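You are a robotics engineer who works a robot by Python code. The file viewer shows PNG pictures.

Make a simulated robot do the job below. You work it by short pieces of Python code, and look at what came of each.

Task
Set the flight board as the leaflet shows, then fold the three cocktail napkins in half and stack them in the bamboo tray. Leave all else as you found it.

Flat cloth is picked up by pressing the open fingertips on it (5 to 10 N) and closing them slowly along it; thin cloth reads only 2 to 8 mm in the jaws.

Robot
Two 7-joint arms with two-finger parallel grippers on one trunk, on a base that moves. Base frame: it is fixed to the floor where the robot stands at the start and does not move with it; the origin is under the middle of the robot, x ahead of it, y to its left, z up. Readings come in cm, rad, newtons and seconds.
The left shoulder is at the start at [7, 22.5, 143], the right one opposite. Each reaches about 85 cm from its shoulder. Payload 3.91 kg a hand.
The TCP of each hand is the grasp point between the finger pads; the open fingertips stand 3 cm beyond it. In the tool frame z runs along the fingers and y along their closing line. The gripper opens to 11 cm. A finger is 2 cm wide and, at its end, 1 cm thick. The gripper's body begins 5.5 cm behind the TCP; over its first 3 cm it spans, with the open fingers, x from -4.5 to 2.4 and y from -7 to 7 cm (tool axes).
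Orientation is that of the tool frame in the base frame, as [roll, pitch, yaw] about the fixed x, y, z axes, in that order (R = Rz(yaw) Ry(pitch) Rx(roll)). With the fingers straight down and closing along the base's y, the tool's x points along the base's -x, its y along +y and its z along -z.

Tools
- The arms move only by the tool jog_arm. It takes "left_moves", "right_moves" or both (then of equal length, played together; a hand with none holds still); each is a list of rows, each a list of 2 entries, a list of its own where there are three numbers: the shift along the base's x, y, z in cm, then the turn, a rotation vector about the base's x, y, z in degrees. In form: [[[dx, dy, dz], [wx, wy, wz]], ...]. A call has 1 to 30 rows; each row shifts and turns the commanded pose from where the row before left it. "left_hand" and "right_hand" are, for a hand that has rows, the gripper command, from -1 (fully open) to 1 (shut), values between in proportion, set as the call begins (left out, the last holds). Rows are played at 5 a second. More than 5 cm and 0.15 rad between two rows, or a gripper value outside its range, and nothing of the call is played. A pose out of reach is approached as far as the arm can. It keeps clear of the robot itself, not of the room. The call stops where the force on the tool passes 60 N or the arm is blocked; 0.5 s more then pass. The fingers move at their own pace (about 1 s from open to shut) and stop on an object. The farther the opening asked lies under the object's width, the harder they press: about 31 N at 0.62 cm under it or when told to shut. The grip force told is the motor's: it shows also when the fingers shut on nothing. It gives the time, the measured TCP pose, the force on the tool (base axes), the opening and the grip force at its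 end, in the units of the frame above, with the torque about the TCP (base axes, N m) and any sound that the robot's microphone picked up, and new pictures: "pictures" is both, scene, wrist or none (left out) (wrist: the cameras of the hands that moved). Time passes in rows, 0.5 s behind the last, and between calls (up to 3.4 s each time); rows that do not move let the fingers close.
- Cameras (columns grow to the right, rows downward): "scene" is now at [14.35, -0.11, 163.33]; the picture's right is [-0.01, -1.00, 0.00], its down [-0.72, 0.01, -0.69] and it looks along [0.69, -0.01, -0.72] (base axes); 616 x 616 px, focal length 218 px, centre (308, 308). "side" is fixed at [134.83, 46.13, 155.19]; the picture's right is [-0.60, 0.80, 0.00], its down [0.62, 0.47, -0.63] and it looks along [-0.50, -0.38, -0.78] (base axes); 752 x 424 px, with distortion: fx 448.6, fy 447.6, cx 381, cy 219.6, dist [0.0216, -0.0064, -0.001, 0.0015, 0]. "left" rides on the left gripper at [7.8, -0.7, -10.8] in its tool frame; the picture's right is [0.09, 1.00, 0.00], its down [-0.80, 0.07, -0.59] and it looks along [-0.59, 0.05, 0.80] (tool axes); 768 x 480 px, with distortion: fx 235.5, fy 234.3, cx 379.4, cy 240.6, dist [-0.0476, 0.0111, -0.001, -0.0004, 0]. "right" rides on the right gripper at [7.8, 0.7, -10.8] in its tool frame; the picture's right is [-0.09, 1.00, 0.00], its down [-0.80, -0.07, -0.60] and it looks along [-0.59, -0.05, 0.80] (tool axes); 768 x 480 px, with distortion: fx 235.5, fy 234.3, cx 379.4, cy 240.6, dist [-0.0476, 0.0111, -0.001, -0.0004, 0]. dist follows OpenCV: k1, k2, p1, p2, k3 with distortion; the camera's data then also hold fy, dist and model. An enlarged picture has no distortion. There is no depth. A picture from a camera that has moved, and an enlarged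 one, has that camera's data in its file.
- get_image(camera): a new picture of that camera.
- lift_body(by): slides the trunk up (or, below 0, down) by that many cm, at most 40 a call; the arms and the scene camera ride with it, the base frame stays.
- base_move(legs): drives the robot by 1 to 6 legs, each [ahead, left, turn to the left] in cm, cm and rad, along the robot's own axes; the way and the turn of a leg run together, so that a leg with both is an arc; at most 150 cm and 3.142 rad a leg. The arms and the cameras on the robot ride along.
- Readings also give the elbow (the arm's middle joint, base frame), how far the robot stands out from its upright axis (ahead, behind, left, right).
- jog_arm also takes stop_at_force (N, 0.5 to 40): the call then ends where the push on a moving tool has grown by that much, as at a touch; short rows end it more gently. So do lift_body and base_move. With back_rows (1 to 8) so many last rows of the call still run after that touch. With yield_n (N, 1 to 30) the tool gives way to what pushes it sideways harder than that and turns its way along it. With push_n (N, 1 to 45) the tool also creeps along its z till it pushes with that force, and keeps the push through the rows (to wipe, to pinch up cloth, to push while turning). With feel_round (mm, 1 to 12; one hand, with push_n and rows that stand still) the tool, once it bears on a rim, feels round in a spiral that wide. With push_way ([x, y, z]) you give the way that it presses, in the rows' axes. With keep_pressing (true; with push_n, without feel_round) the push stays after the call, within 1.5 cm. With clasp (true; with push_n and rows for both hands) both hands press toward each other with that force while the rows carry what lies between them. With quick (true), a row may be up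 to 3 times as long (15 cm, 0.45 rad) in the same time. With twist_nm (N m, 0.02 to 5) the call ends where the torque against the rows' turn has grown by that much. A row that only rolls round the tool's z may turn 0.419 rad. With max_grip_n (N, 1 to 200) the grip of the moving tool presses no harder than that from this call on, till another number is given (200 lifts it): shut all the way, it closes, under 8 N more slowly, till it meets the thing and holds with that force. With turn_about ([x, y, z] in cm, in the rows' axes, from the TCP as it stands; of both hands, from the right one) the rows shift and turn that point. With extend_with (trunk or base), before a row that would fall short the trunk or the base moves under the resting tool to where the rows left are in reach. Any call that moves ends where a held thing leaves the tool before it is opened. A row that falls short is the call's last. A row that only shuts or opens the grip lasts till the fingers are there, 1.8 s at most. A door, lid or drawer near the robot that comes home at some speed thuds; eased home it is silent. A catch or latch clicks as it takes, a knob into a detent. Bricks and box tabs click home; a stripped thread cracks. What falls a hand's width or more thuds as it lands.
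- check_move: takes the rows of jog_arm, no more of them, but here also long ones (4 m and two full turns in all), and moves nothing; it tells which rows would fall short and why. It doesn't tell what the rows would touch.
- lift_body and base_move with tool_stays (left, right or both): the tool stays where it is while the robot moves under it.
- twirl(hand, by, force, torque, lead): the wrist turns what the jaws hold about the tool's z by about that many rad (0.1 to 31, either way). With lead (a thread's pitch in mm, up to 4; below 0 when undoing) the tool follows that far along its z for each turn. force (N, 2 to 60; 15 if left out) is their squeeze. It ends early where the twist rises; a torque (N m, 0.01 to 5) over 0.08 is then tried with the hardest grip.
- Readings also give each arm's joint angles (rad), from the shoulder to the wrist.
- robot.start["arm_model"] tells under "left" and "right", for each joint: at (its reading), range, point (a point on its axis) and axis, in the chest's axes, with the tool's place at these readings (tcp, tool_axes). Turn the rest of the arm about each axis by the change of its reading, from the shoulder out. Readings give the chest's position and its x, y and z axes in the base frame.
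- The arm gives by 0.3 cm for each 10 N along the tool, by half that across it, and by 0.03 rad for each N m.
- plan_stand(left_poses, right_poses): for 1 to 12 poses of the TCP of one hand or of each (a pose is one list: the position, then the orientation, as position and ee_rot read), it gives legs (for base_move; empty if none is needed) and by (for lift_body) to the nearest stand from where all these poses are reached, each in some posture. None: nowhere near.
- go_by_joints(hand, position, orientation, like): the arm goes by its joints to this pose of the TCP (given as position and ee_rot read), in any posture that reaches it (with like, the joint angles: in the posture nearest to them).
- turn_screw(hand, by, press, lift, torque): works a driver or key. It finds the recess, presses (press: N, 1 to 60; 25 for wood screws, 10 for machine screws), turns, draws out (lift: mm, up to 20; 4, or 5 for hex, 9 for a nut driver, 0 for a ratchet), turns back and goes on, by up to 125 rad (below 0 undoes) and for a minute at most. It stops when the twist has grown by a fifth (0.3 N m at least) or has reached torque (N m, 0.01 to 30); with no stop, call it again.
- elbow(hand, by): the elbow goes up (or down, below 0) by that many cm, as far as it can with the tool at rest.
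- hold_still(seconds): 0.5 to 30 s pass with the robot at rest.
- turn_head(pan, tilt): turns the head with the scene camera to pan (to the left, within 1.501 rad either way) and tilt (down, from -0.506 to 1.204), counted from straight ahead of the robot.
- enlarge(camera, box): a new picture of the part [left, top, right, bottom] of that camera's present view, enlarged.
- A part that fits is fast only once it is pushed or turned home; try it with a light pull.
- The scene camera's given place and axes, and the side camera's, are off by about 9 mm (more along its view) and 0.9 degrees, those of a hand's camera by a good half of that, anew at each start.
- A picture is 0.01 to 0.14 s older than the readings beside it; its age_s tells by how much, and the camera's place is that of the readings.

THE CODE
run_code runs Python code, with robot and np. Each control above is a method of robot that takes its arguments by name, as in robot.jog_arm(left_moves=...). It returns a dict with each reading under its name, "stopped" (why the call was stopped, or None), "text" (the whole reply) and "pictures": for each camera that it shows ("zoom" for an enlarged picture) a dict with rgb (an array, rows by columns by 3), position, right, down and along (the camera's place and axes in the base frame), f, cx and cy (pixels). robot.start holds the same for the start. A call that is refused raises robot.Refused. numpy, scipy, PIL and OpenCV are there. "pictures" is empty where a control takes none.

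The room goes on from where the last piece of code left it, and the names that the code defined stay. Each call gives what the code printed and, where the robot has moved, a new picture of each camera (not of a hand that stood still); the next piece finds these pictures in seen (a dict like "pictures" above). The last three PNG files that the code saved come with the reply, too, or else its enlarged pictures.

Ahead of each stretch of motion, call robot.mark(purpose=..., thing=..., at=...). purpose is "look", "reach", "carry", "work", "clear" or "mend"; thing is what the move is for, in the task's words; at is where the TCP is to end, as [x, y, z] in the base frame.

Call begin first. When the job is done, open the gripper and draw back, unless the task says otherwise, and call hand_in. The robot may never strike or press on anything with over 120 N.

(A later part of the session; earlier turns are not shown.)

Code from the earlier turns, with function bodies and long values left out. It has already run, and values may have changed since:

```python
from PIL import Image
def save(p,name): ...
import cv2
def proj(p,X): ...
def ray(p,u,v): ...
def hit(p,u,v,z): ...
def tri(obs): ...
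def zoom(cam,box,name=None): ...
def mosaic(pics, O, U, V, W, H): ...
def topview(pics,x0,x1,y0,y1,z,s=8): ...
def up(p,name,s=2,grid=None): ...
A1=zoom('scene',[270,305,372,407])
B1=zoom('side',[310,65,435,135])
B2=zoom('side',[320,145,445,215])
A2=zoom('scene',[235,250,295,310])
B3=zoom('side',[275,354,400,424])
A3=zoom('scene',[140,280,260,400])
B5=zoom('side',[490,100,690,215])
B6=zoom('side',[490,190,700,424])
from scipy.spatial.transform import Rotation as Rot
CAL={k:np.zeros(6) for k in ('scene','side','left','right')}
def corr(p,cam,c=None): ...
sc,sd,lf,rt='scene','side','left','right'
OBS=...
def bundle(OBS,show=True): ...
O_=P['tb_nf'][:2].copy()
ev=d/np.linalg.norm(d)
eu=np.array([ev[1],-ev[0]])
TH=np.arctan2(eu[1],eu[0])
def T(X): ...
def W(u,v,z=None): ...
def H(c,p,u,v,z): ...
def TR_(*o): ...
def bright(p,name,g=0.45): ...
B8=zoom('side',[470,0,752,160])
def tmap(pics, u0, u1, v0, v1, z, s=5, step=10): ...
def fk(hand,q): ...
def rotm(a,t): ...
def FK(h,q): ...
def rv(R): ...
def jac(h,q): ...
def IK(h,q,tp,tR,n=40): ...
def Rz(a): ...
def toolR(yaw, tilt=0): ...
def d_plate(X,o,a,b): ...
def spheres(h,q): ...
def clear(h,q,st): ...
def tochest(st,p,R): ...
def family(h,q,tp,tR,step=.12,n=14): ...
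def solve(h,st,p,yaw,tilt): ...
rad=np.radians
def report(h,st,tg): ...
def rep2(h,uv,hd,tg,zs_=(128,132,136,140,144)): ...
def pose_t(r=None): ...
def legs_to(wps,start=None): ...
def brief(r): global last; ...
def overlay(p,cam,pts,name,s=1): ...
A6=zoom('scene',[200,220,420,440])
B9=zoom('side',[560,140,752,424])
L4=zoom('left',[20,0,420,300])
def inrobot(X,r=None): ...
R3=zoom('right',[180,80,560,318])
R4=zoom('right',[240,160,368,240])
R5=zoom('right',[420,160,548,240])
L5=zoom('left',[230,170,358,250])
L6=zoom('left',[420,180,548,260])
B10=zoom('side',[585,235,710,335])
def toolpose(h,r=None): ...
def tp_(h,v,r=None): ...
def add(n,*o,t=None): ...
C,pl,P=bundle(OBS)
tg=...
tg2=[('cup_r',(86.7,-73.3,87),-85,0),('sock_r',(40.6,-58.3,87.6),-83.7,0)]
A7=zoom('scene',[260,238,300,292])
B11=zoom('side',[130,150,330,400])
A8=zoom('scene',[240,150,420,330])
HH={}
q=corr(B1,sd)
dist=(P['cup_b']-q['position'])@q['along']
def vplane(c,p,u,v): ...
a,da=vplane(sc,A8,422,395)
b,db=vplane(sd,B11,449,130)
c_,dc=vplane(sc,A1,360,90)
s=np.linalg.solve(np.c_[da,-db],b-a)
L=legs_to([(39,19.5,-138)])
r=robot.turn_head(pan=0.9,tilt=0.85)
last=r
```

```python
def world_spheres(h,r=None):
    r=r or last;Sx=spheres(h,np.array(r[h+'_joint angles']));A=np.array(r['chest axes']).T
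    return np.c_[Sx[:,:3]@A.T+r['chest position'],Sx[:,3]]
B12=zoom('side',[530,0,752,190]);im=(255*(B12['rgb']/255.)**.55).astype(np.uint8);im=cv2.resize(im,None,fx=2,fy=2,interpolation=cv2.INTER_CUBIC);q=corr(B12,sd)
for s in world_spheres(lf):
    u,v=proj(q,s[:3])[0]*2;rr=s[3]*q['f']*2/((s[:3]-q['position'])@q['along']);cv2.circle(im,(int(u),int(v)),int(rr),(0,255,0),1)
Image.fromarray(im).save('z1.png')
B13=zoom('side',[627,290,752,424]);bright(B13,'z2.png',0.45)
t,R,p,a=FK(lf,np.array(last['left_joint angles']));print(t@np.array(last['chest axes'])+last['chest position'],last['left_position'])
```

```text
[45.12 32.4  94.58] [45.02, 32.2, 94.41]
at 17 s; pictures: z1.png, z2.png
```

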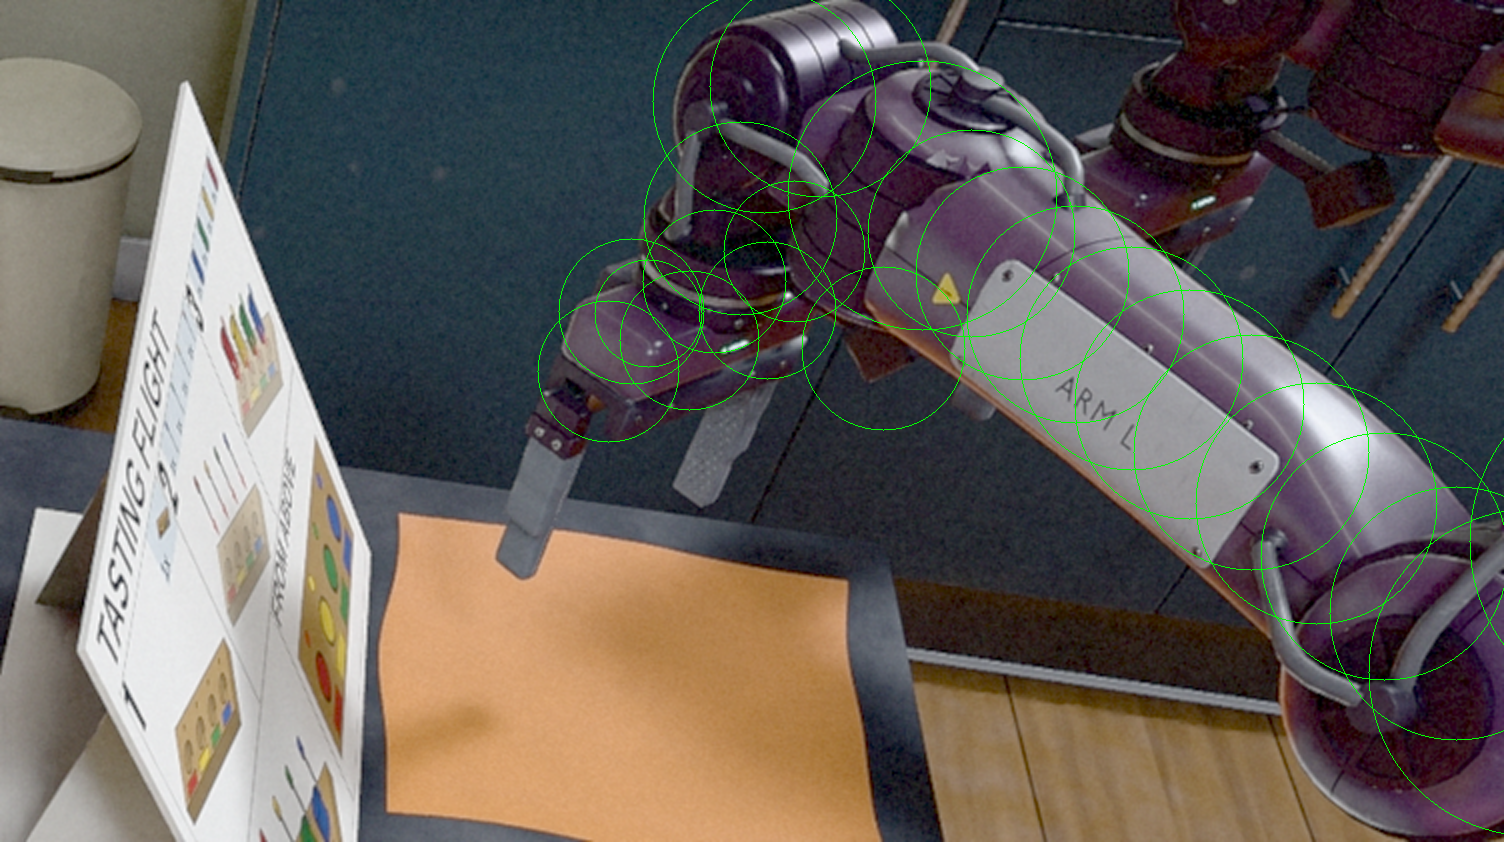

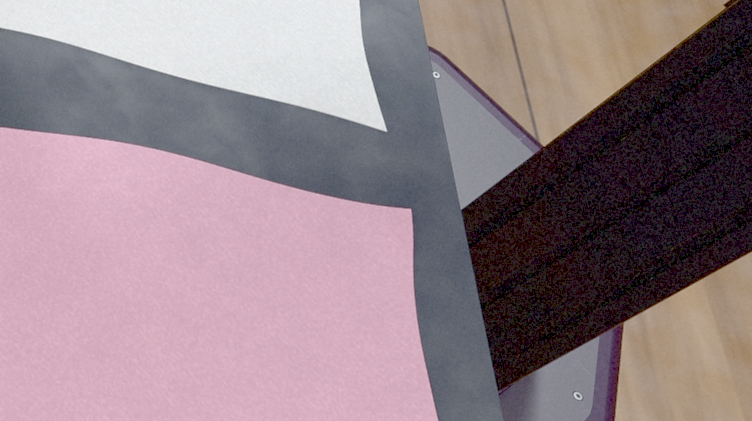

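```python
def spheres(h,q):
    t,R,p,a=FK(h,q);S_=[]
    for s in np.linspace(.2,1,6): S_.append(np.r_[p[1]+(p[3]-p[1])*s,5.8])
    for s in np.linspace(.1,.9,12): S_.append(np.r_[p[3]+(p[4]-p[3])*s,5.3-.5*s])
    S_.append(np.r_[p[4],6.0]);S_.append(np.r_[p[5]+a[5]*1.5,4.2]);S_.append(np.r_[p[5]-a[5]*1.5,4.2]);S_.append(np.r_[p[6],4.2])
    for y in(-5,0,5):
        for z in(-7.5,-10.5): S_.append(np.r_[t+R@[0,y,z],3.2])
    S_.append(np.r_[t+R@[8.5,0,-12],3.2]);S_.append(np.r_[t+R@[-2.5,0,-7.5],2.5])
    return np.array(S_)
def sil(p,u,v,base):
    q=corr(p,sd);d=ray(q,u,v);Q=Rz(base[2])[:2,:2].T;o=Q@(q['position'][:2]-base[:2]);d=Q@d[:2];return o,d/np.linalg.norm(d)
b0=np.array(robot.start['robot x, y, heading']);b1=np.array([41.8,81.87,-0.189]);b2=np.array(last['robot x, y, heading'])
im=np.full((600,600,3),255,np.uint8)
def px(p): return (int(300-p[1]*12),int(200-p[0]*12))
for k in range(-30,31,5):
    cv2.line(im,px((k,-30)),px((k,30)),(220,220,220) if k else (0,0,0));cv2.line(im,px((-35,k)),px((30,k)),(220,220,220) if k else (0,0,0))
for p,u,v,b,col in [(B8,181,280,b0,(255,0,0)),(B8,83,195,b0,(255,0,0)),(B9,688,296,b1,(0,160,0)),(B9,597,235,b1,(0,160,0)),(B13,542,148,b2,(0,0,255)),(B13,622,323,b2,(0,0,255)),(B13,727,3,b2,(0,160,255))]:
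    o,d=sil(p,u,v,b)
    for m in (1,):
        cv2.line(im,px(o*[1,m]),px((o+d*300)*[1,m]),col,1)
Image.fromarray(im).save('z1.png')
```

```text
at 17 s; pictures: z1.png
```

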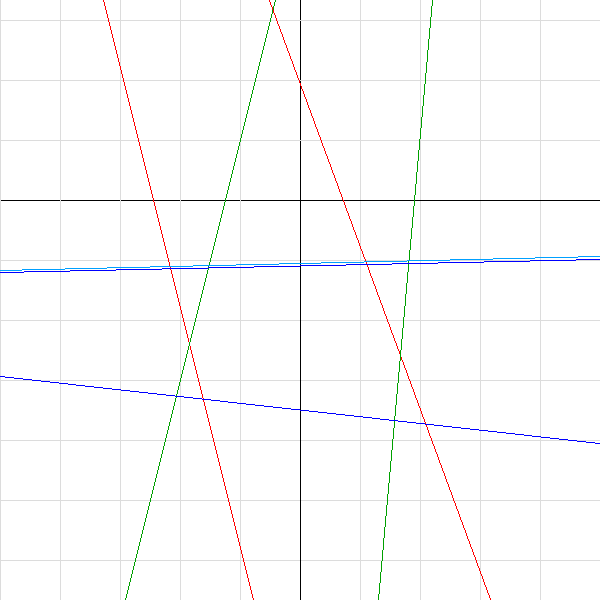

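```python
from scipy.interpolate import PchipInterpolator
from scipy.spatial.transform import Slerp
Q_T=Rz(TH)
def tpose(h,r=None):
    t,R=toolpose(h,r);q=t[:2]-O_;return np.array([q@eu,q@ev,t[2]]),Q_T.T@R
def stand(r=None):
    r=r or last;c=r['chest position'];q=np.array(c[:2])-O_;return np.array([q@eu,q@ev,pose_t(r)[2],c[2]])
def densify(p0,R0,wps,smooth=3.0):
    # wps: list of (pos, R or None); corners rounded with radius ~smooth
    pts=[np.array(p0,float)]+[np.array(w[0],float) for w in wps];Rs=[R0]+[w[1] for w in wps]
    seg=np.array([max(np.linalg.norm(b-a),1e-3) for a,b in zip(pts,pts[1:])]);s=np.r_[0,np.cumsum(seg)]
    idx=[i for i,R in enumerate(Rs) if R is not None]
    if idx[-1]!=len(Rs)-1: Rs[-1]=Rs[idx[-1]];idx.append(len(Rs)-1)
    sl=Slerp(s[idx],Rot.from_matrix([Rs[i] for i in idx]))
    N=600;ss=np.linspace(0,s[-1],N);X=np.c_[[np.interp(ss,s,np.array(pts)[:,k]) for k in range(3)]].T
    if smooth>0 and len(wps)>1:
        from scipy.ndimage import gaussian_filter1d
        sg=min(smooth/2/(ss[1]-ss[0]),N/8);m=min(int(4*sg)+1,N-1)
        Y=np.vstack([2*X[0]-X[m:0:-1],X,2*X[-1]-X[-2:-m-2:-1]]);X=gaussian_filter1d(Y,sg,axis=0)[m:m+N]
    return X,sl(np.clip(ss,0,s[-1]))
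def timing(X,Rr,v=4.0,w=0.12,n=None,ease=(True,True)):
    c=np.r_[0,np.cumsum(np.maximum(np.linalg.norm(np.diff(X,axis=0),axis=1)/v,(Rr[1:]*Rr[:-1].inv()).magnitude()/w))]+np.arange(len(X))*1e-9
    def prof(n):
        k=np.arange(n)+.5;a=np.ones(n)
        if ease[0]: a=np.minimum(a,(k+.3)/2.5)
        if ease[1]: a=np.minimum(a,(n-k+.1)/3.2)
        return a
    if n is None:
        n=1
        while prof(n).sum()<c[-1]: n+=1
    a=np.cumsum(prof(n));f=np.interp(a/a[-1]*c[-1],c,np.arange(len(X)))
    i=np.clip(f.astype(int),0,len(X)-2);fr=(f-i)[:,None]
    return X[i]*(1-fr)+X[i+1]*fr,Slerp(np.arange(len(X)),Rr)(np.clip(f,0,len(X)-1)).as_matrix()
def to_rows(p0,R0,Ps,Rs):
    rows=[]
    for p,R in zip(Ps,Rs):
        rows.append([np.round(Q_T@(p-p0),3).tolist(),np.round(np.degrees(Q_T@Rot.from_matrix(R@R0.T).as_rotvec()),3).tolist()]);p0,R0=p,R
    return rows
def plan(h,wps,v=4.0,w=0.12,n=None,smooth=3.0,ease=(True,True),sim=True):
    p0,R0=tpose(h);X,Rr=densify(p0,R0,wps,smooth);Ps,Rs=timing(X,Rr,v,w,n,ease)
    if sim: simulate(h,Ps,Rs)
    return to_rows(p0,R0,Ps,Rs)
def simulate(h,Ps,Rs,st=None,q=None,quiet=False):
    st=stand() if st is None else st;q=np.array(last[h+'_joint angles']) if q is None else q;worst=np.array([99.,99,99]);em=0;cl=[]
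    for p,R in zip(Ps,Rs):
        q,e=IK(h,q,*tochest(st,p,R),20);c=np.array(clear(h,q,st));worst=np.minimum(worst,c);em=max(em,e);cl.append(c[0])
    if not quiet: print(h,len(Ps),'rows; ik err %.2f'%em,'clear leaflet/lid/wall',worst,'end',np.array(c),'q end',q)
    return q
def grip(width): return float(1-2*width/11.0)
def jog(**k):
    r=robot.jog_arm(**k);brief(r);return r
def mark(purpose,thing,p): robot.mark(purpose=purpose,thing=thing,at=[float(x) for x in W(*p)])
def check(**k): print(robot.check_move(**k)['text'])
RV=toolR(rad(-90))
rows=plan(lf,[((35,-25,98),None),((62,-31,101.5),None),((86.4,-56.6+14.7,102.5),RV)],smooth=10);check(left_moves=rows)
```

```text
left 21 rows; ik err 0.00 clear leaflet/lid/wall [10.01  4.53 31.7 ] end [25.01  4.53 31.7 ] q end [-0.02  0.62  1.57  1.06  0.21 -1.68 -0.93]
left hand would fall short: row 4, 5, 6, 7, 8, 9, 10, 11, 12, 13, 14, 15, 16, 17, 18, 19, 20, 21 (row 4: the arm would meet the robot's body; short by 0.8 cm and 0.017 rad; another posture of the arm reaches the last pose; with extend_with the robot looks for a place from which the rows are in reach)
at 17 s; pictures: scene, side
```

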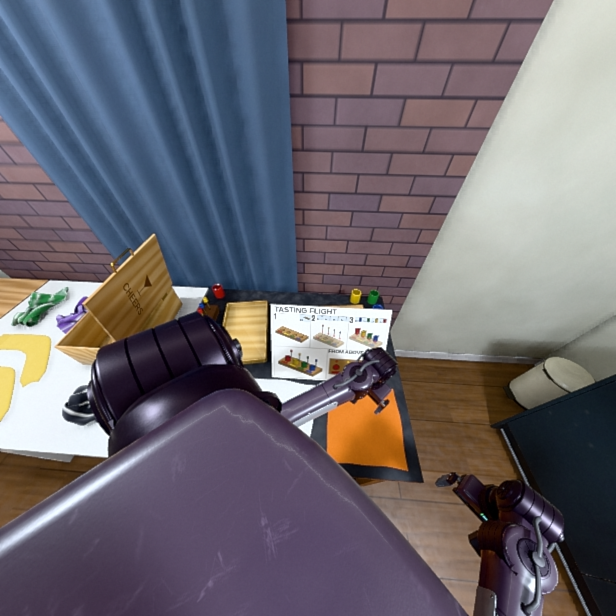

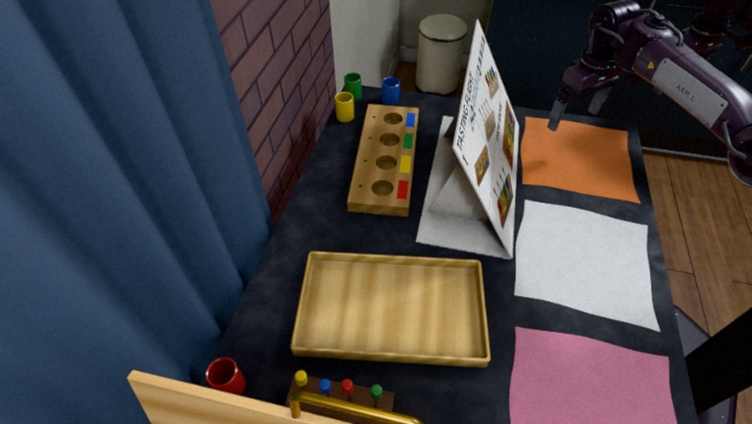

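```python
def probe(h,wps):
    p0,R0=tpose(h);Ps=[np.array(w[0],float) for w in wps];Rs=[w[1] if w[1] is not None else R0 for w in wps]
    t=robot.check_move(**{h+'_moves':to_rows(p0,R0,Ps,Rs)})['text'];return t[:170]
R0=tpose(lf)[1]
for p in [(25,-22,94.4),(25,-22,97),(25,-25,97),(30,-27,94.4),(35,-28,94.4),(35,-28,92),(35,-29,98),(49,-29,94),(49,-29,92),(49,-31,99),(19,-20.5,100),(19,-20.5,104)]:
    q,e=IK(lf,last['left_joint angles'],*tochest(stand(),p,R0),60)
    print(p,q,FK(lf,q)[2][3],probe(lf,[(p,None)]))
```

```text
(25, -22, 94.4) [-0.24  0.02 -0.05  1.86  0.09 -1.63 -0.02] [  1.47  22.95 -29.58] every row is in reach
(25, -22, 97) [-0.24  0.03 -0.06  1.93  0.09 -1.7  -0.02] [  1.57  23.18 -29.59] every row is in reach
(25, -25, 97) [-0.17  0.01  0.02  1.87  0.07 -1.71 -0.08] [  3.56  22.76 -29.87] left hand would fall short: row 1 (row 1: the arm would meet the robot's body; short by 1.0 cm and 0.0 rad; another posture of the arm reaches the last pose; with extend_
(30, -27, 94.4) [-0.23 -0.04  0.18  1.86  0.03 -1.63 -0.21] [  1.71  21.66 -29.61] every row is in reach
(35, -28, 94.4) [-0.28 -0.1   0.34  1.91 -0.   -1.62 -0.35] [  0.21  20.18 -29.24] every row is in reach
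(35, -28, 92) [-0.28 -0.1   0.35  1.84 -0.02 -1.55 -0.33] [  0.31  20.21 -29.26] every row is in reach
(35, -29, 98) [-0.25 -0.09  0.35  1.98  0.01 -1.73 -0.37] [  1.19  20.57 -29.47] left hand would fall short: row 1 (row 1: the arm would meet the robot's body; short by 10.3 cm and 0.0 rad; another posture of the arm reaches the last pose; with extend
(49, -29, 94) [-0.25 -0.29  0.85  1.96 -0.1  -1.59 -0.78] [  0.77  15.5  -28.6 ] left hand would fall short: row 1 (row 1: the arm would meet the robot's body; short by 6.7 cm and 0.0 rad; another posture of the arm reaches the last pose; with extend_
(49, -29, 92) [-0.25 -0.28  0.85  1.9  -0.14 -1.54 -0.74] [  0.74  15.73 -28.65] left hand would fall short: row 1 (row 1: the arm would meet the robot's body; short by 8.9 cm and 0.0 rad; another posture of the arm reaches the last pose; with extend_
(49, -31, 99) [-0.2  -0.22  0.84  2.04 -0.02 -1.75 -0.84] [  2.06  17.27 -29.21] left hand would fall short: row 1 (row 1: the arm would meet the robot's body; short by 22.9 cm and 0.0 rad; another posture of the arm reaches the last pose; with extend
(19, -20.5, 100) [-0.08  0.05 -0.22  1.88  0.12 -1.8   0.1 ] [  6.14  23.46 -30.01] left hand would fall short: row 1 (row 1: the arm would meet the robot's body; short by 0.8 cm and 0.0 rad; another posture of the arm reaches the last pose; with extend_
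(19, -20.5, 104) [-0.05  0.05 -0.22  1.97  0.13 -1.91  0.11] [  7.11  23.68 -30.  ] left hand would fall short: row 1 (row 1: the arm would meet the robot's body; short by 4.6 cm and 0.0 rad; another posture of the arm reaches the last pose; with extend_
at 17 s; pictures: scene, side
```

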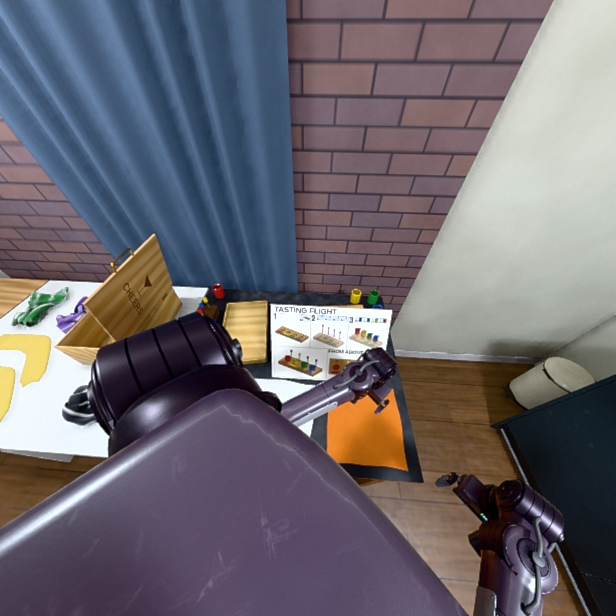

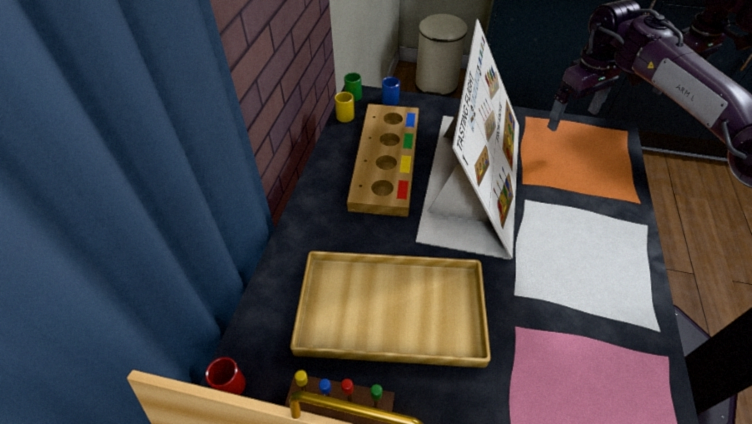

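```python
def chain(h,wps,show=True,st=None):
    p0,R0=tpose(h);X,Rr=densify(p0,R0,wps,0);Ps,Rs=timing(X,Rr,2,.1);q=simulate(h,Ps,Rs,quiet=True)
    print('   q',q,'elb',FK(h,q)[2][3],probe(h,wps))
Y=lambda a,t=0:toolR(rad(a),rad(t))
print('A');chain(lf,[((35,-30,94),Y(-115)),((49,-33,94),Y(-90))])
chain(lf,[((35,-30,94),Y(-115)),((49,-33,94),Y(-90)),((65,-35,95),Y(-70))])
chain(lf,[((35,-30,94),Y(-115)),((49,-33,94),Y(-90)),((65,-35,95),Y(-70)),((86.4,-42,100),Y(-90))])
print('B: outward first, then heights at 45 cm from the shoulder, yaw varied')
for yaw in(-90,-45,0,45,80):
  for z in(100,104,108,112):
    print(yaw,z,end='');chain(lf,[((15,-35,92),Y(-135)),((50,-47,92),Y(-90)),((50,-47,92),Y((yaw-90)/2)),((50,-47,92),Y(yaw)),((50,-47,z),Y(yaw))])
```

```text
A
   q [-0.18 -0.16  0.78  1.85  0.22 -1.62 -0.17] elb [  2.83  19.06 -29.59] every row is in reach
   q [-0.04 -0.03  1.24  1.69  0.25 -1.66 -0.3 ] elb [  6.3   23.48 -30.01] every row is in reach
   q [-0.03  0.61  1.61  1.   -0.02 -1.61 -0.74] elb [  6.01  41.37 -23.36] every row is in reach
B: outward first, then heights at 45 cm from the shoulder, yaw varied
-90 100   q [ 0.14  0.19  0.83  1.51  0.12 -1.76 -0.12] elb [ 12.22  29.7  -28.61] left hand would fall short: row 5 (row 5: the arm would meet the robot's body; short by 1.0 cm and 0.0 rad; another posture of the arm reaches the last pose; with extend_
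-90 104   q [ 0.15  0.22  0.82  1.6   0.12 -1.86 -0.11] elb [ 12.45  30.42 -28.38] left hand would fall short: row 5 (row 5: the arm would meet the robot's body; short by 5.0 cm and 0.0 rad; another posture of the arm reaches the last pose; with extend_
-90 108   q [ 0.17  0.25  0.81  1.66  0.12 -1.97 -0.1 ] elb [ 12.94  31.4  -27.98] left hand would fall short: row 5 (row 5: the arm would meet the robot's body; short by 9.0 cm and 0.0 rad; another posture of the arm reaches the last pose; with extend_
-90 112   q [ 0.24  0.21  0.89  1.73 -0.13 -2.01  0.04] elb [ 14.76  30.42 -27.8 ] left hand would fall short: row 5 (row 5: the arm would meet the robot's body; short by 13.0 cm and 0.0 rad; another posture of the arm reaches the last pose; with extend
-45 100   q [ 0.13  0.25  0.7   1.48  0.54 -1.77  0.37] elb [ 11.86  31.05 -28.31] every row is in reach
-45 104   q [ 0.11  0.3   0.68  1.57  0.54 -1.88  0.39] elb [ 11.3   32.49 -27.93] every row is in reach
-45 108   q [ 0.1   0.35  0.66  1.64  0.54 -1.99  0.42] elb [ 11.08  34.08 -27.35] every row is in reach
-45 112   q [ 0.24  0.22  0.89  1.73 -0.12 -2.01  0.82] elb [ 14.7   30.47 -27.81] left hand would fall short: row 5 (row 5: joint 6 at its end (1 is at the shoulder); short by 2.4 cm and 0.0 rad; another posture of the arm reaches the last pose; with e
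0 100   q [ 0.14  0.33  0.57  1.4   0.98 -1.8   0.82] elb [ 12.21  33.17 -27.51] every row is in reach
0 104   q [ 0.09  0.41  0.52  1.5   0.98 -1.95  0.89] elb [ 10.75  35.5  -26.76] every row is in reach
0 108   q [ 0.09  0.38  0.62  1.62  0.64 -2.01  1.15] elb [ 10.75  34.83 -27.07] every row is in reach
0 112   q [ 0.24  0.22  0.89  1.73 -0.12 -2.01  1.61] elb [ 14.7   30.47 -27.81] left hand would fall short: row 5 (row 5: joint 6 at its end (1 is at the shoulder); short by 2.4 cm and 0.0 rad; another posture of the arm reaches the last pose; with e
45 100   q [ 0.17  0.46  0.39  1.26  1.46 -1.92  1.25] elb [ 12.99  36.56 -25.77] every row is in reach
45 104   q [ 0.08  0.49  0.42  1.44  1.19 -2.01  1.53] elb [ 10.62  37.34 -25.81] every row is in reach
45 108   q [ 0.09  0.38  0.62  1.62  0.64 -2.01  1.93] elb [ 10.75  34.83 -27.07] every row is in reach
45 112   q [ 0.24  0.22  0.89  1.73 -0.12 -2.01  2.39] elb [ 14.7   30.47 -27.81] left hand would fall short: row 5 (row 5: joint 6 at its end (1 is at the shoulder); short by 2.4 cm and 0.0 rad; another posture of the arm reaches the last pose; with e
80 100   q [ 0.17  0.46  0.39  1.26  1.46 -1.92  1.86] elb [ 12.98  36.56 -25.77] every row is in reach
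80 104   q [ 0.08  0.49  0.42  1.44  1.19 -2.01  2.14] elb [ 10.62  37.34 -25.81] every row is in reach
80 108   q [ 0.09  0.38  0.62  1.62  0.64 -2.01  2.54] elb [ 10.74  34.83 -27.07] every row is in reach
80 112   q [ 0.23  0.22  0.88  1.73 -0.11 -2.01  3.  ] elb [ 14.62  30.53 -27.81] left hand would fall short: row 5 (row 5: joint 6 at its end (1 is at the shoulder); short by 2.5 cm and 0.0 rad; another posture of the arm reaches the last pose; with e
at 17 s; pictures: scene, side
```

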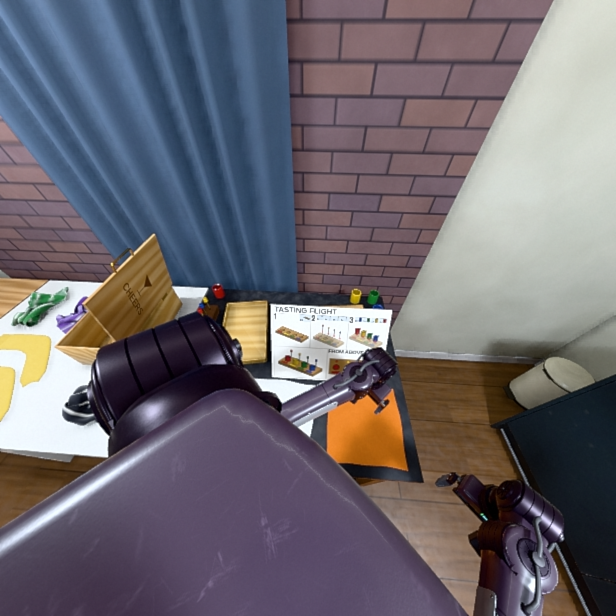

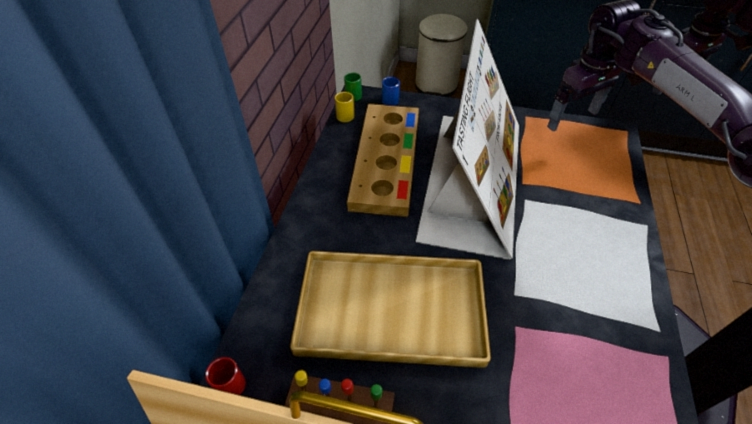

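```python
_sph=spheres
FW=2.5
def spheres(h,q):
    t,R,p,a=FK(h,q);E=[np.r_[t+R@[0,y,z],1.2] for y in(-FW,FW) for z in(2,0,-2,-4)]
    return np.vstack([_sph(h,q),E])
rows=plan(lf,[((35,-29.5,94.6),Y(-115)),((49,-32.5,95),Y(-90)),((65,-35.5,96),Y(-78)),((86.4,-56.6+14.7,100),RV)],smooth=6)
t=robot.check_move(left_moves=rows)['text'];print(t)
if t.startswith('every'):
    r=jog(left_moves=rows,left_hand=grip(3.6))
```

```text
left 21 rows; ik err 0.00 clear leaflet/lid/wall [ 2.18  5.13 31.86] end [25.16  5.13 31.86] q end [-0.02  0.61  1.61  1.    0.01 -1.61 -0.77]
every row is in reach
t 22.6 stopped None | base [39.  19.2] -138.2 chest z 143.04
  left [ 86.46 -41.86 100.02] rot [-3.14  0.    2.  ] F [-2.0, -0.2, -1.4] w 3.65 g 0.0 q [-0.01  0.61  1.57  1.01  0.25 -1.62 -0.98] elb [ 61.27 -16.03 119.6 ]
  right [-3.09  4.68 92.39] rot [-3.14 -0.    1.15] F [1.0, -0.4, -1.4] w 11.01 g 0.0 q [-0.13  0.02 -0.18  1.71  0.12 -1.58  0.06] elb [ 19.7   32.82 113.  ]
  + left joints allow a turn about the tool's z of [4.363, -6.283]
at 23 s; pictures: scene, left, side
```

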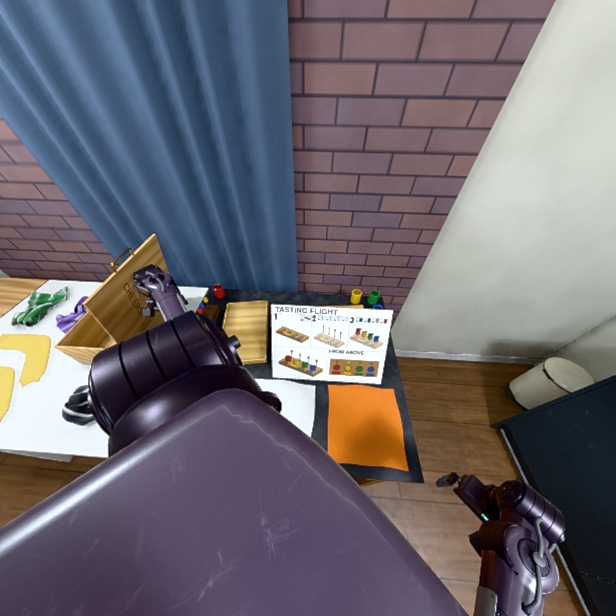

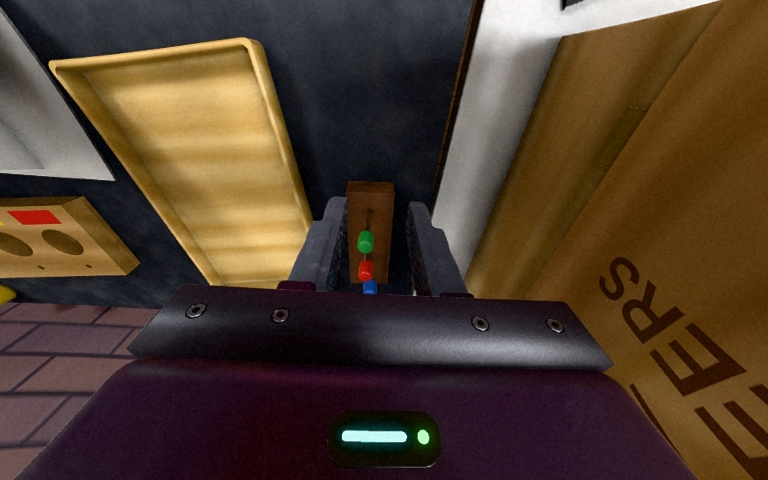

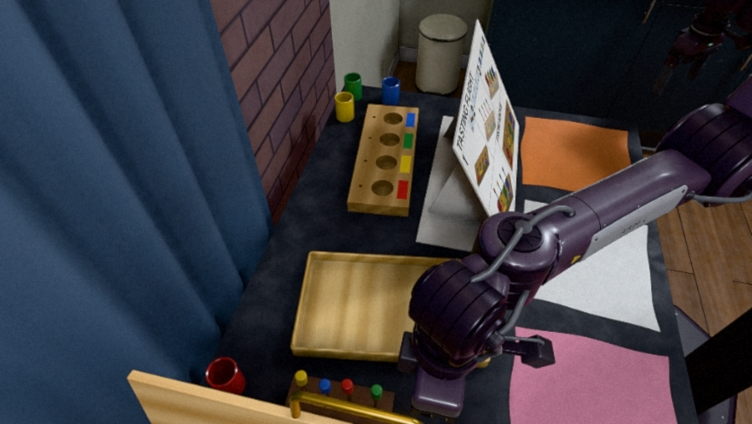

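```python
L7=zoom('left',[310,170,438,300])
r=robot.base_move(legs=legs_to([(39,4.5,-138)]));brief(r)
r=robot.lift_body(by=-3);brief(r)
L8=zoom('left',[290,150,470,300]);overlay(L8,lf,[P['pk_'+c] for c in 'ybrg']+list(HH.values()),'z1.png',1.5)
overlay(L7,lf,[P['pk_'+c] for c in 'ybrg']+list(HH.values()),'z2.png',1.5)
```

```text
t 24.6 stopped None | base [38.4  4.3] -138.0 chest z 143.03
  left [ 86.56 -56.58 100.  ] rot [ 3.14 -0.    2.  ] F [-1.9, -1.4, 0.4] w 3.65 g 0.0 q [-0.01  0.61  1.57  1.01  0.25 -1.62 -0.98] elb [ 61.27 -30.72 119.5 ]
  right [ -3.08 -10.18  92.39] rot [-3.14 -0.    1.16] F [-0.4, -0.1, 0.4] w 11.01 g 0.1 q [-0.13  0.02 -0.18  1.71  0.12 -1.58  0.06] elb [ 19.66  18.04 113.  ]
t 25.6 stopped None | base [38.4  4.3] -138.0 chest z 140.04
  left [ 86.57 -56.47  97.04] rot [ 3.14 -0.    2.  ] F [-0.5, -0.2, 0.7] w 3.65 g 0.0 q [-0.01  0.61  1.56  1.01  0.27 -1.62 -0.99] elb [ 61.27 -30.72 116.6 ]
  right [ -3.07 -10.05  89.38] rot [-3.14 -0.    1.15] F [-0.3, 0.7, 0.5] w 11.01 g 0.1 q [-0.13  0.02 -0.19  1.71  0.18 -1.58  0.01] elb [ 19.57  18.08 110.1 ]
at 26 s; pictures: scene, right, left, side, z1.png, z2.png
```

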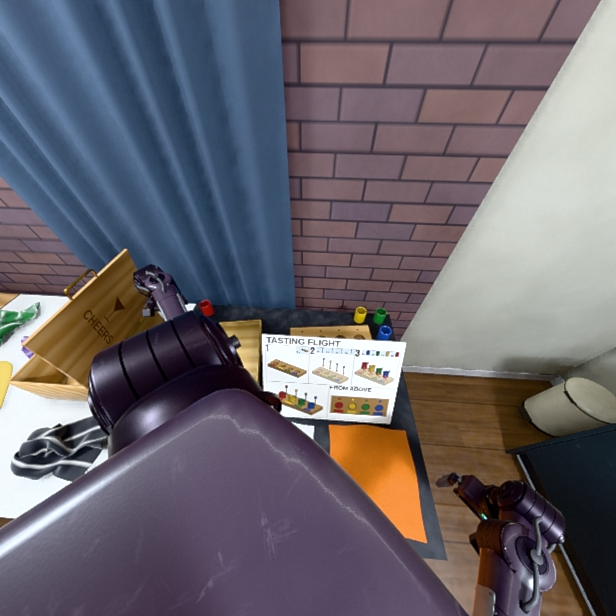

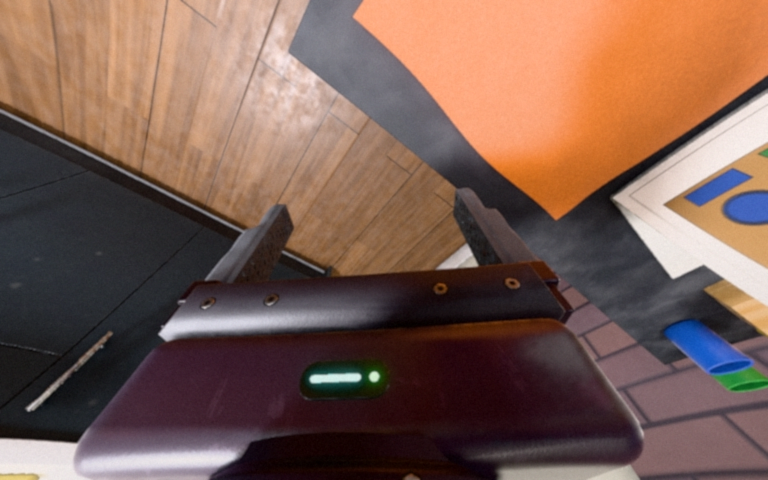

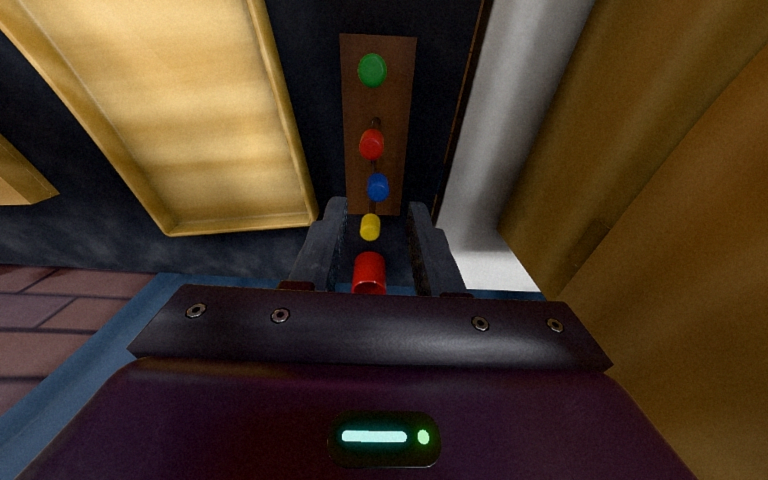

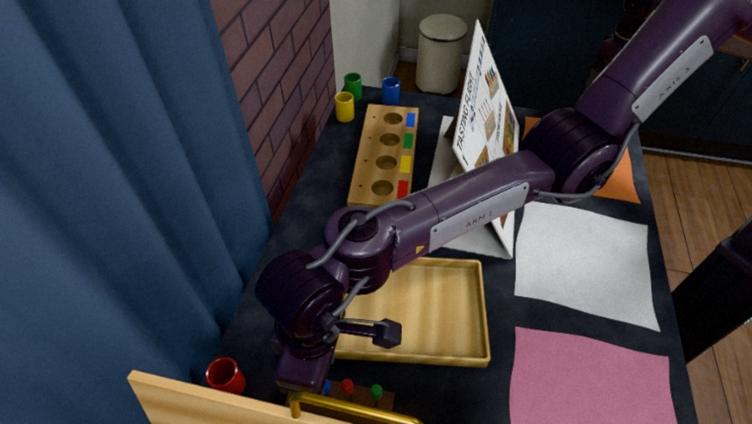

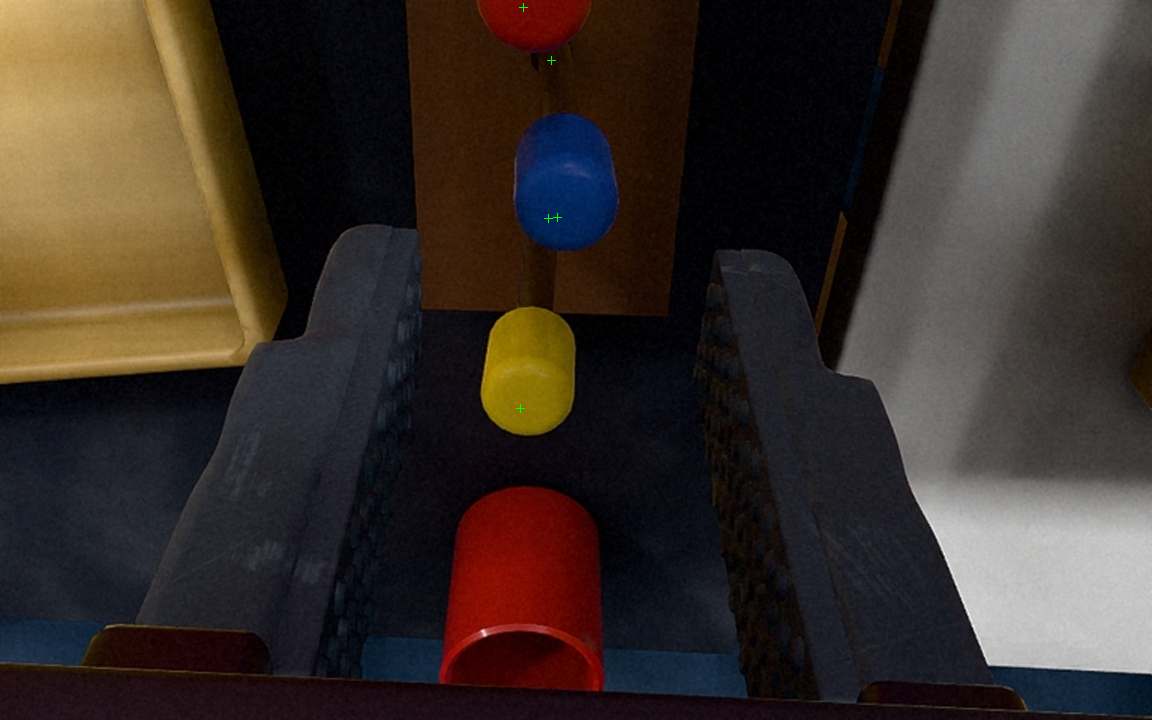

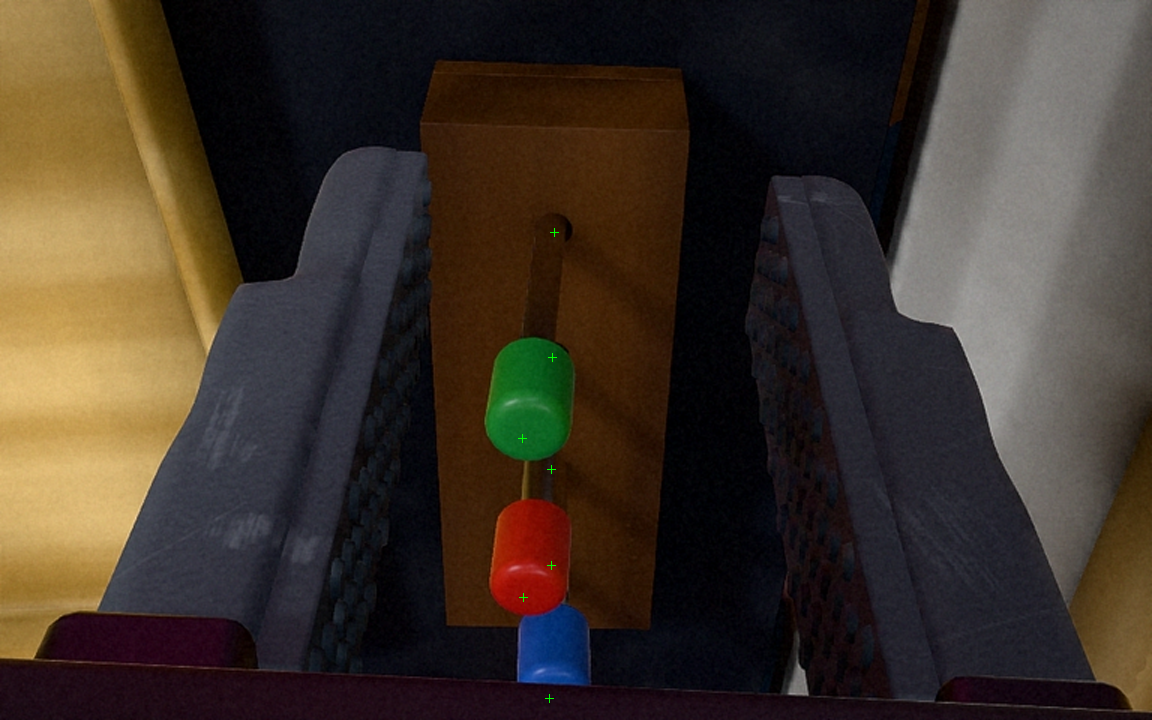

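```python
PT={}
for c,o in dict(y=[(lf,L8,528/1.5,398/1.5),(sd,B3,154,131),(sc,A2,296,126),(sc,A7,455/1.5,245/1.5)],b=[(lf,L8,566/1.5,204/1.5),(sd,B3,297,181),(sc,A2,231,137.5),(sc,A7,387/1.5,320/1.5)],
   r=[(lf,L7,529/1.5,588/1.5),(sd,B3,432,182),(sc,A2,181,157),(sc,A7,362/1.5,394/1.5)],g=[(lf,L7,529/1.5,428/1.5),(sd,B3,610,215),(sc,A2,108,176),(sc,A7,301/1.5,493/1.5)]).items():
    X,e=TR_(*o);PT[c]=T(X);d=T(X)-T(HH[c]);print(c,T(X),e,np.degrees(d[:2]/d[2]))
def pickpose(c):
    top=PT[c];ho=T(HH[c]);lv=(top[1]-ho[1])/(top[2]-ho[2]);z=top[2]+1.0
    p=np.array([ho[0]+.05,ho[1]+lv*(z-ho[2]),z]);ax=np.array([0,lv,1])/np.hypot(lv,1)
    return p,rotm((1,0,0),-np.arctan(lv))@RV,ax
p,R,ax=pickpose('b');print(p,R[:,2],ax)
mark('reach','blue pick',p)
r=jog(left_moves=plan(lf,[(p+ax*2.2,R),(p,R)],v=2.0,smooth=1.5))
r=jog(left_moves=[[[0,0,0],[0,0,0]]],left_hand=1,max_grip_n=22)
L9=zoom('left',[315,160,443,290],'z1.png')
```

```text
y [ 86.26 -60.05  91.2 ] [0.13, 0.08, 0.07, 0.01] [-2.46  2.1 ]
b [ 86.65 -56.42  91.25] [0.13, 0.1, 0.04, 0.01] [1.59 2.17]
r [ 85.98 -53.43  91.21] [0.12, 0.09, 0.04, 0.02] [-2.11 -2.47]
g [ 85.81 -49.29  91.24] [0.13, 0.08, 0.07, 0.02] [-2.25  1.45]
[ 86.48 -56.38  92.25] [ 0.   -0.04 -1.  ] [0.   0.04 1.  ]
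left 5 rows; ik err 0.00 clear leaflet/lid/wall [13.5   5.84 17.25] end [13.5   6.92 17.87] q end [ 0.03  0.59  1.61  0.89  0.24 -1.46 -1.01]
t 27.6 stopped None | base [38.4  4.3] -138.0 chest z 140.04
  left [ 86.54 -56.31  92.26] rot [3.14 0.04 1.99] F [-1.6, -1.6, 0.7] w 3.65 g 0.0 q [ 0.03  0.59  1.62  0.9   0.23 -1.46 -1.01] elb [ 60.52 -30.93 116.3 ]
  right [ -3.08 -10.09  89.37] rot [ 3.14 -0.    1.15] F [-0.2, 0.8, 0.5] w 11.01 g 0.0 q [-0.13  0.02 -0.19  1.71  0.18 -1.58  0.01] elb [ 19.53  17.99 110.1 ]
  + left joints allow a turn about the tool's z of [4.712, -5.411]
t 29.5 stopped None | base [38.4  4.3] -138.0 chest z 140.04
  left [ 86.49 -56.35  92.24] rot [-3.14  0.04  1.99] F [-1.4, -0.9, 0.3] w 1.47 g 18.1 q [ 0.03  0.6   1.62  0.9   0.23 -1.46 -1.01] elb [ 60.61 -30.97 116.4 ]
  right [ -3.08 -10.08  89.37] rot [ 3.14 -0.    1.15] F [-0.1, 0.8, 0.5] w 11.01 g 0.0 q [-0.13  0.02 -0.19  1.71  0.18 -1.58  0.01] elb [ 19.53  17.99 110.1 ]
  + left_mean force [-1.38, -1.4, 0.67]
  + right_mean force [-0.16, 0.8, 0.51]
  + left joints allow a turn about the tool's z of [4.712, -5.411]
at 30 s; pictures: scene, left, side, z1.png
```

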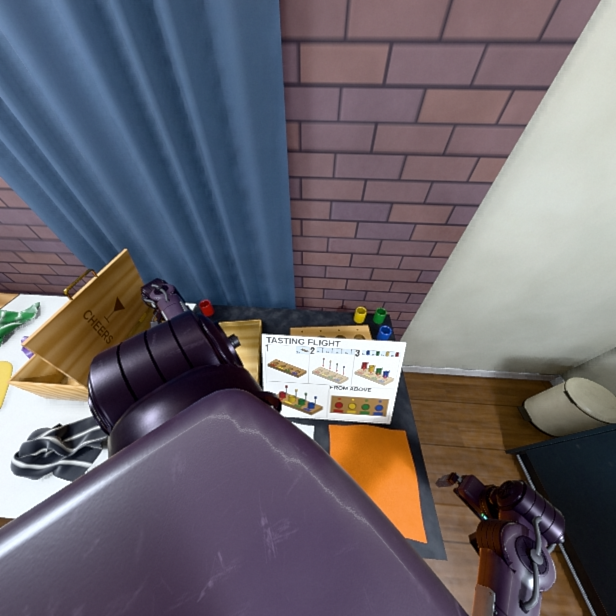

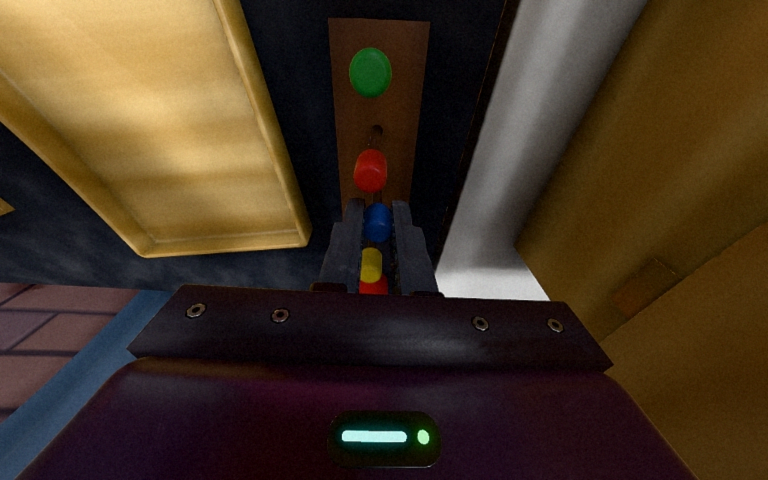

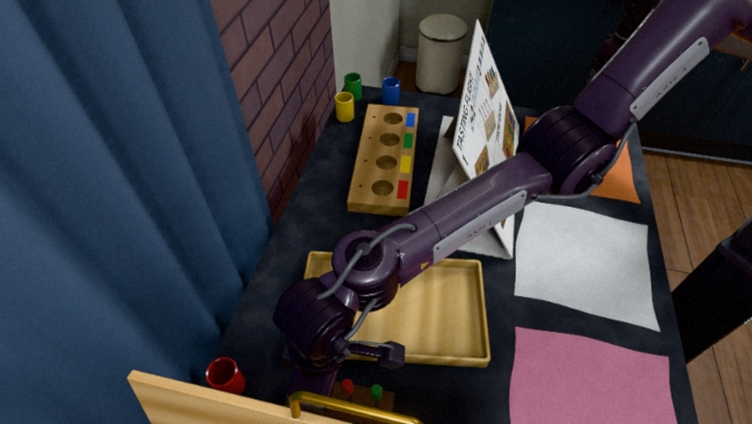

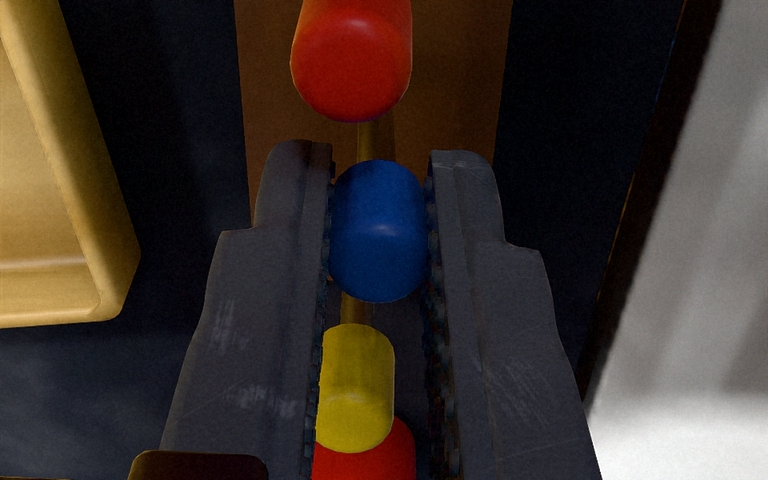

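```python
HOLE={c:T(P['hole_'+c]) for c in 'rygb'}
def carry_wps(c,vb=-70,zm=99,ze=96.2):
    p0,R0=tpose(lf);ax=-R0[:,2];h=HOLE[c]
    return [(p0+ax*5.0,R0),((p0[0]-7,p0[1]-3,p0[2]+6),None),((62,vb+1,zm),RV),((max(45,h[0]+9),vb,zm),RV),((h[0]+3,h[1]-.5,ze+1),RV),((h[0],h[1],ze),RV)]
for vb,zm in[(-66,98),(-70,98),(-70,100),(-73,98)]:
    rows=plan(lf,carry_wps('b',vb,zm),smooth=2.5);print(vb,zm,robot.check_move(left_moves=rows)['text'][:200])
```

```text
left 22 rows; ik err 0.00 clear leaflet/lid/wall [3.02 6.09 7.98] end [ 7.52 47.65 18.32] q end [ 0.83  0.12  0.2   0.62  0.56 -1.44  0.06]
-66 98 every row is in reach
left 22 rows; ik err 0.01 clear leaflet/lid/wall [4.33 6.1  4.1 ] end [ 7.64 47.69 18.32] q end [ 0.84  0.12  0.21  0.61  0.58 -1.43  0.04]
-70 98 every row is in reach
left 22 rows; ik err 0.01 clear leaflet/lid/wall [4.88 6.1  4.1 ] end [ 7.58 47.67 18.32] q end [ 0.83  0.12  0.21  0.62  0.57 -1.43  0.05]
-70 100 every row is in reach
left 23 rows; ik err 0.00 clear leaflet/lid/wall [5.76 6.09 1.15] end [ 7.75 47.72 18.32] q end [ 0.84  0.11  0.21  0.6   0.6  -1.42  0.01]
-73 98 every row is in reach
at 30 s; pictures: scene, side
```

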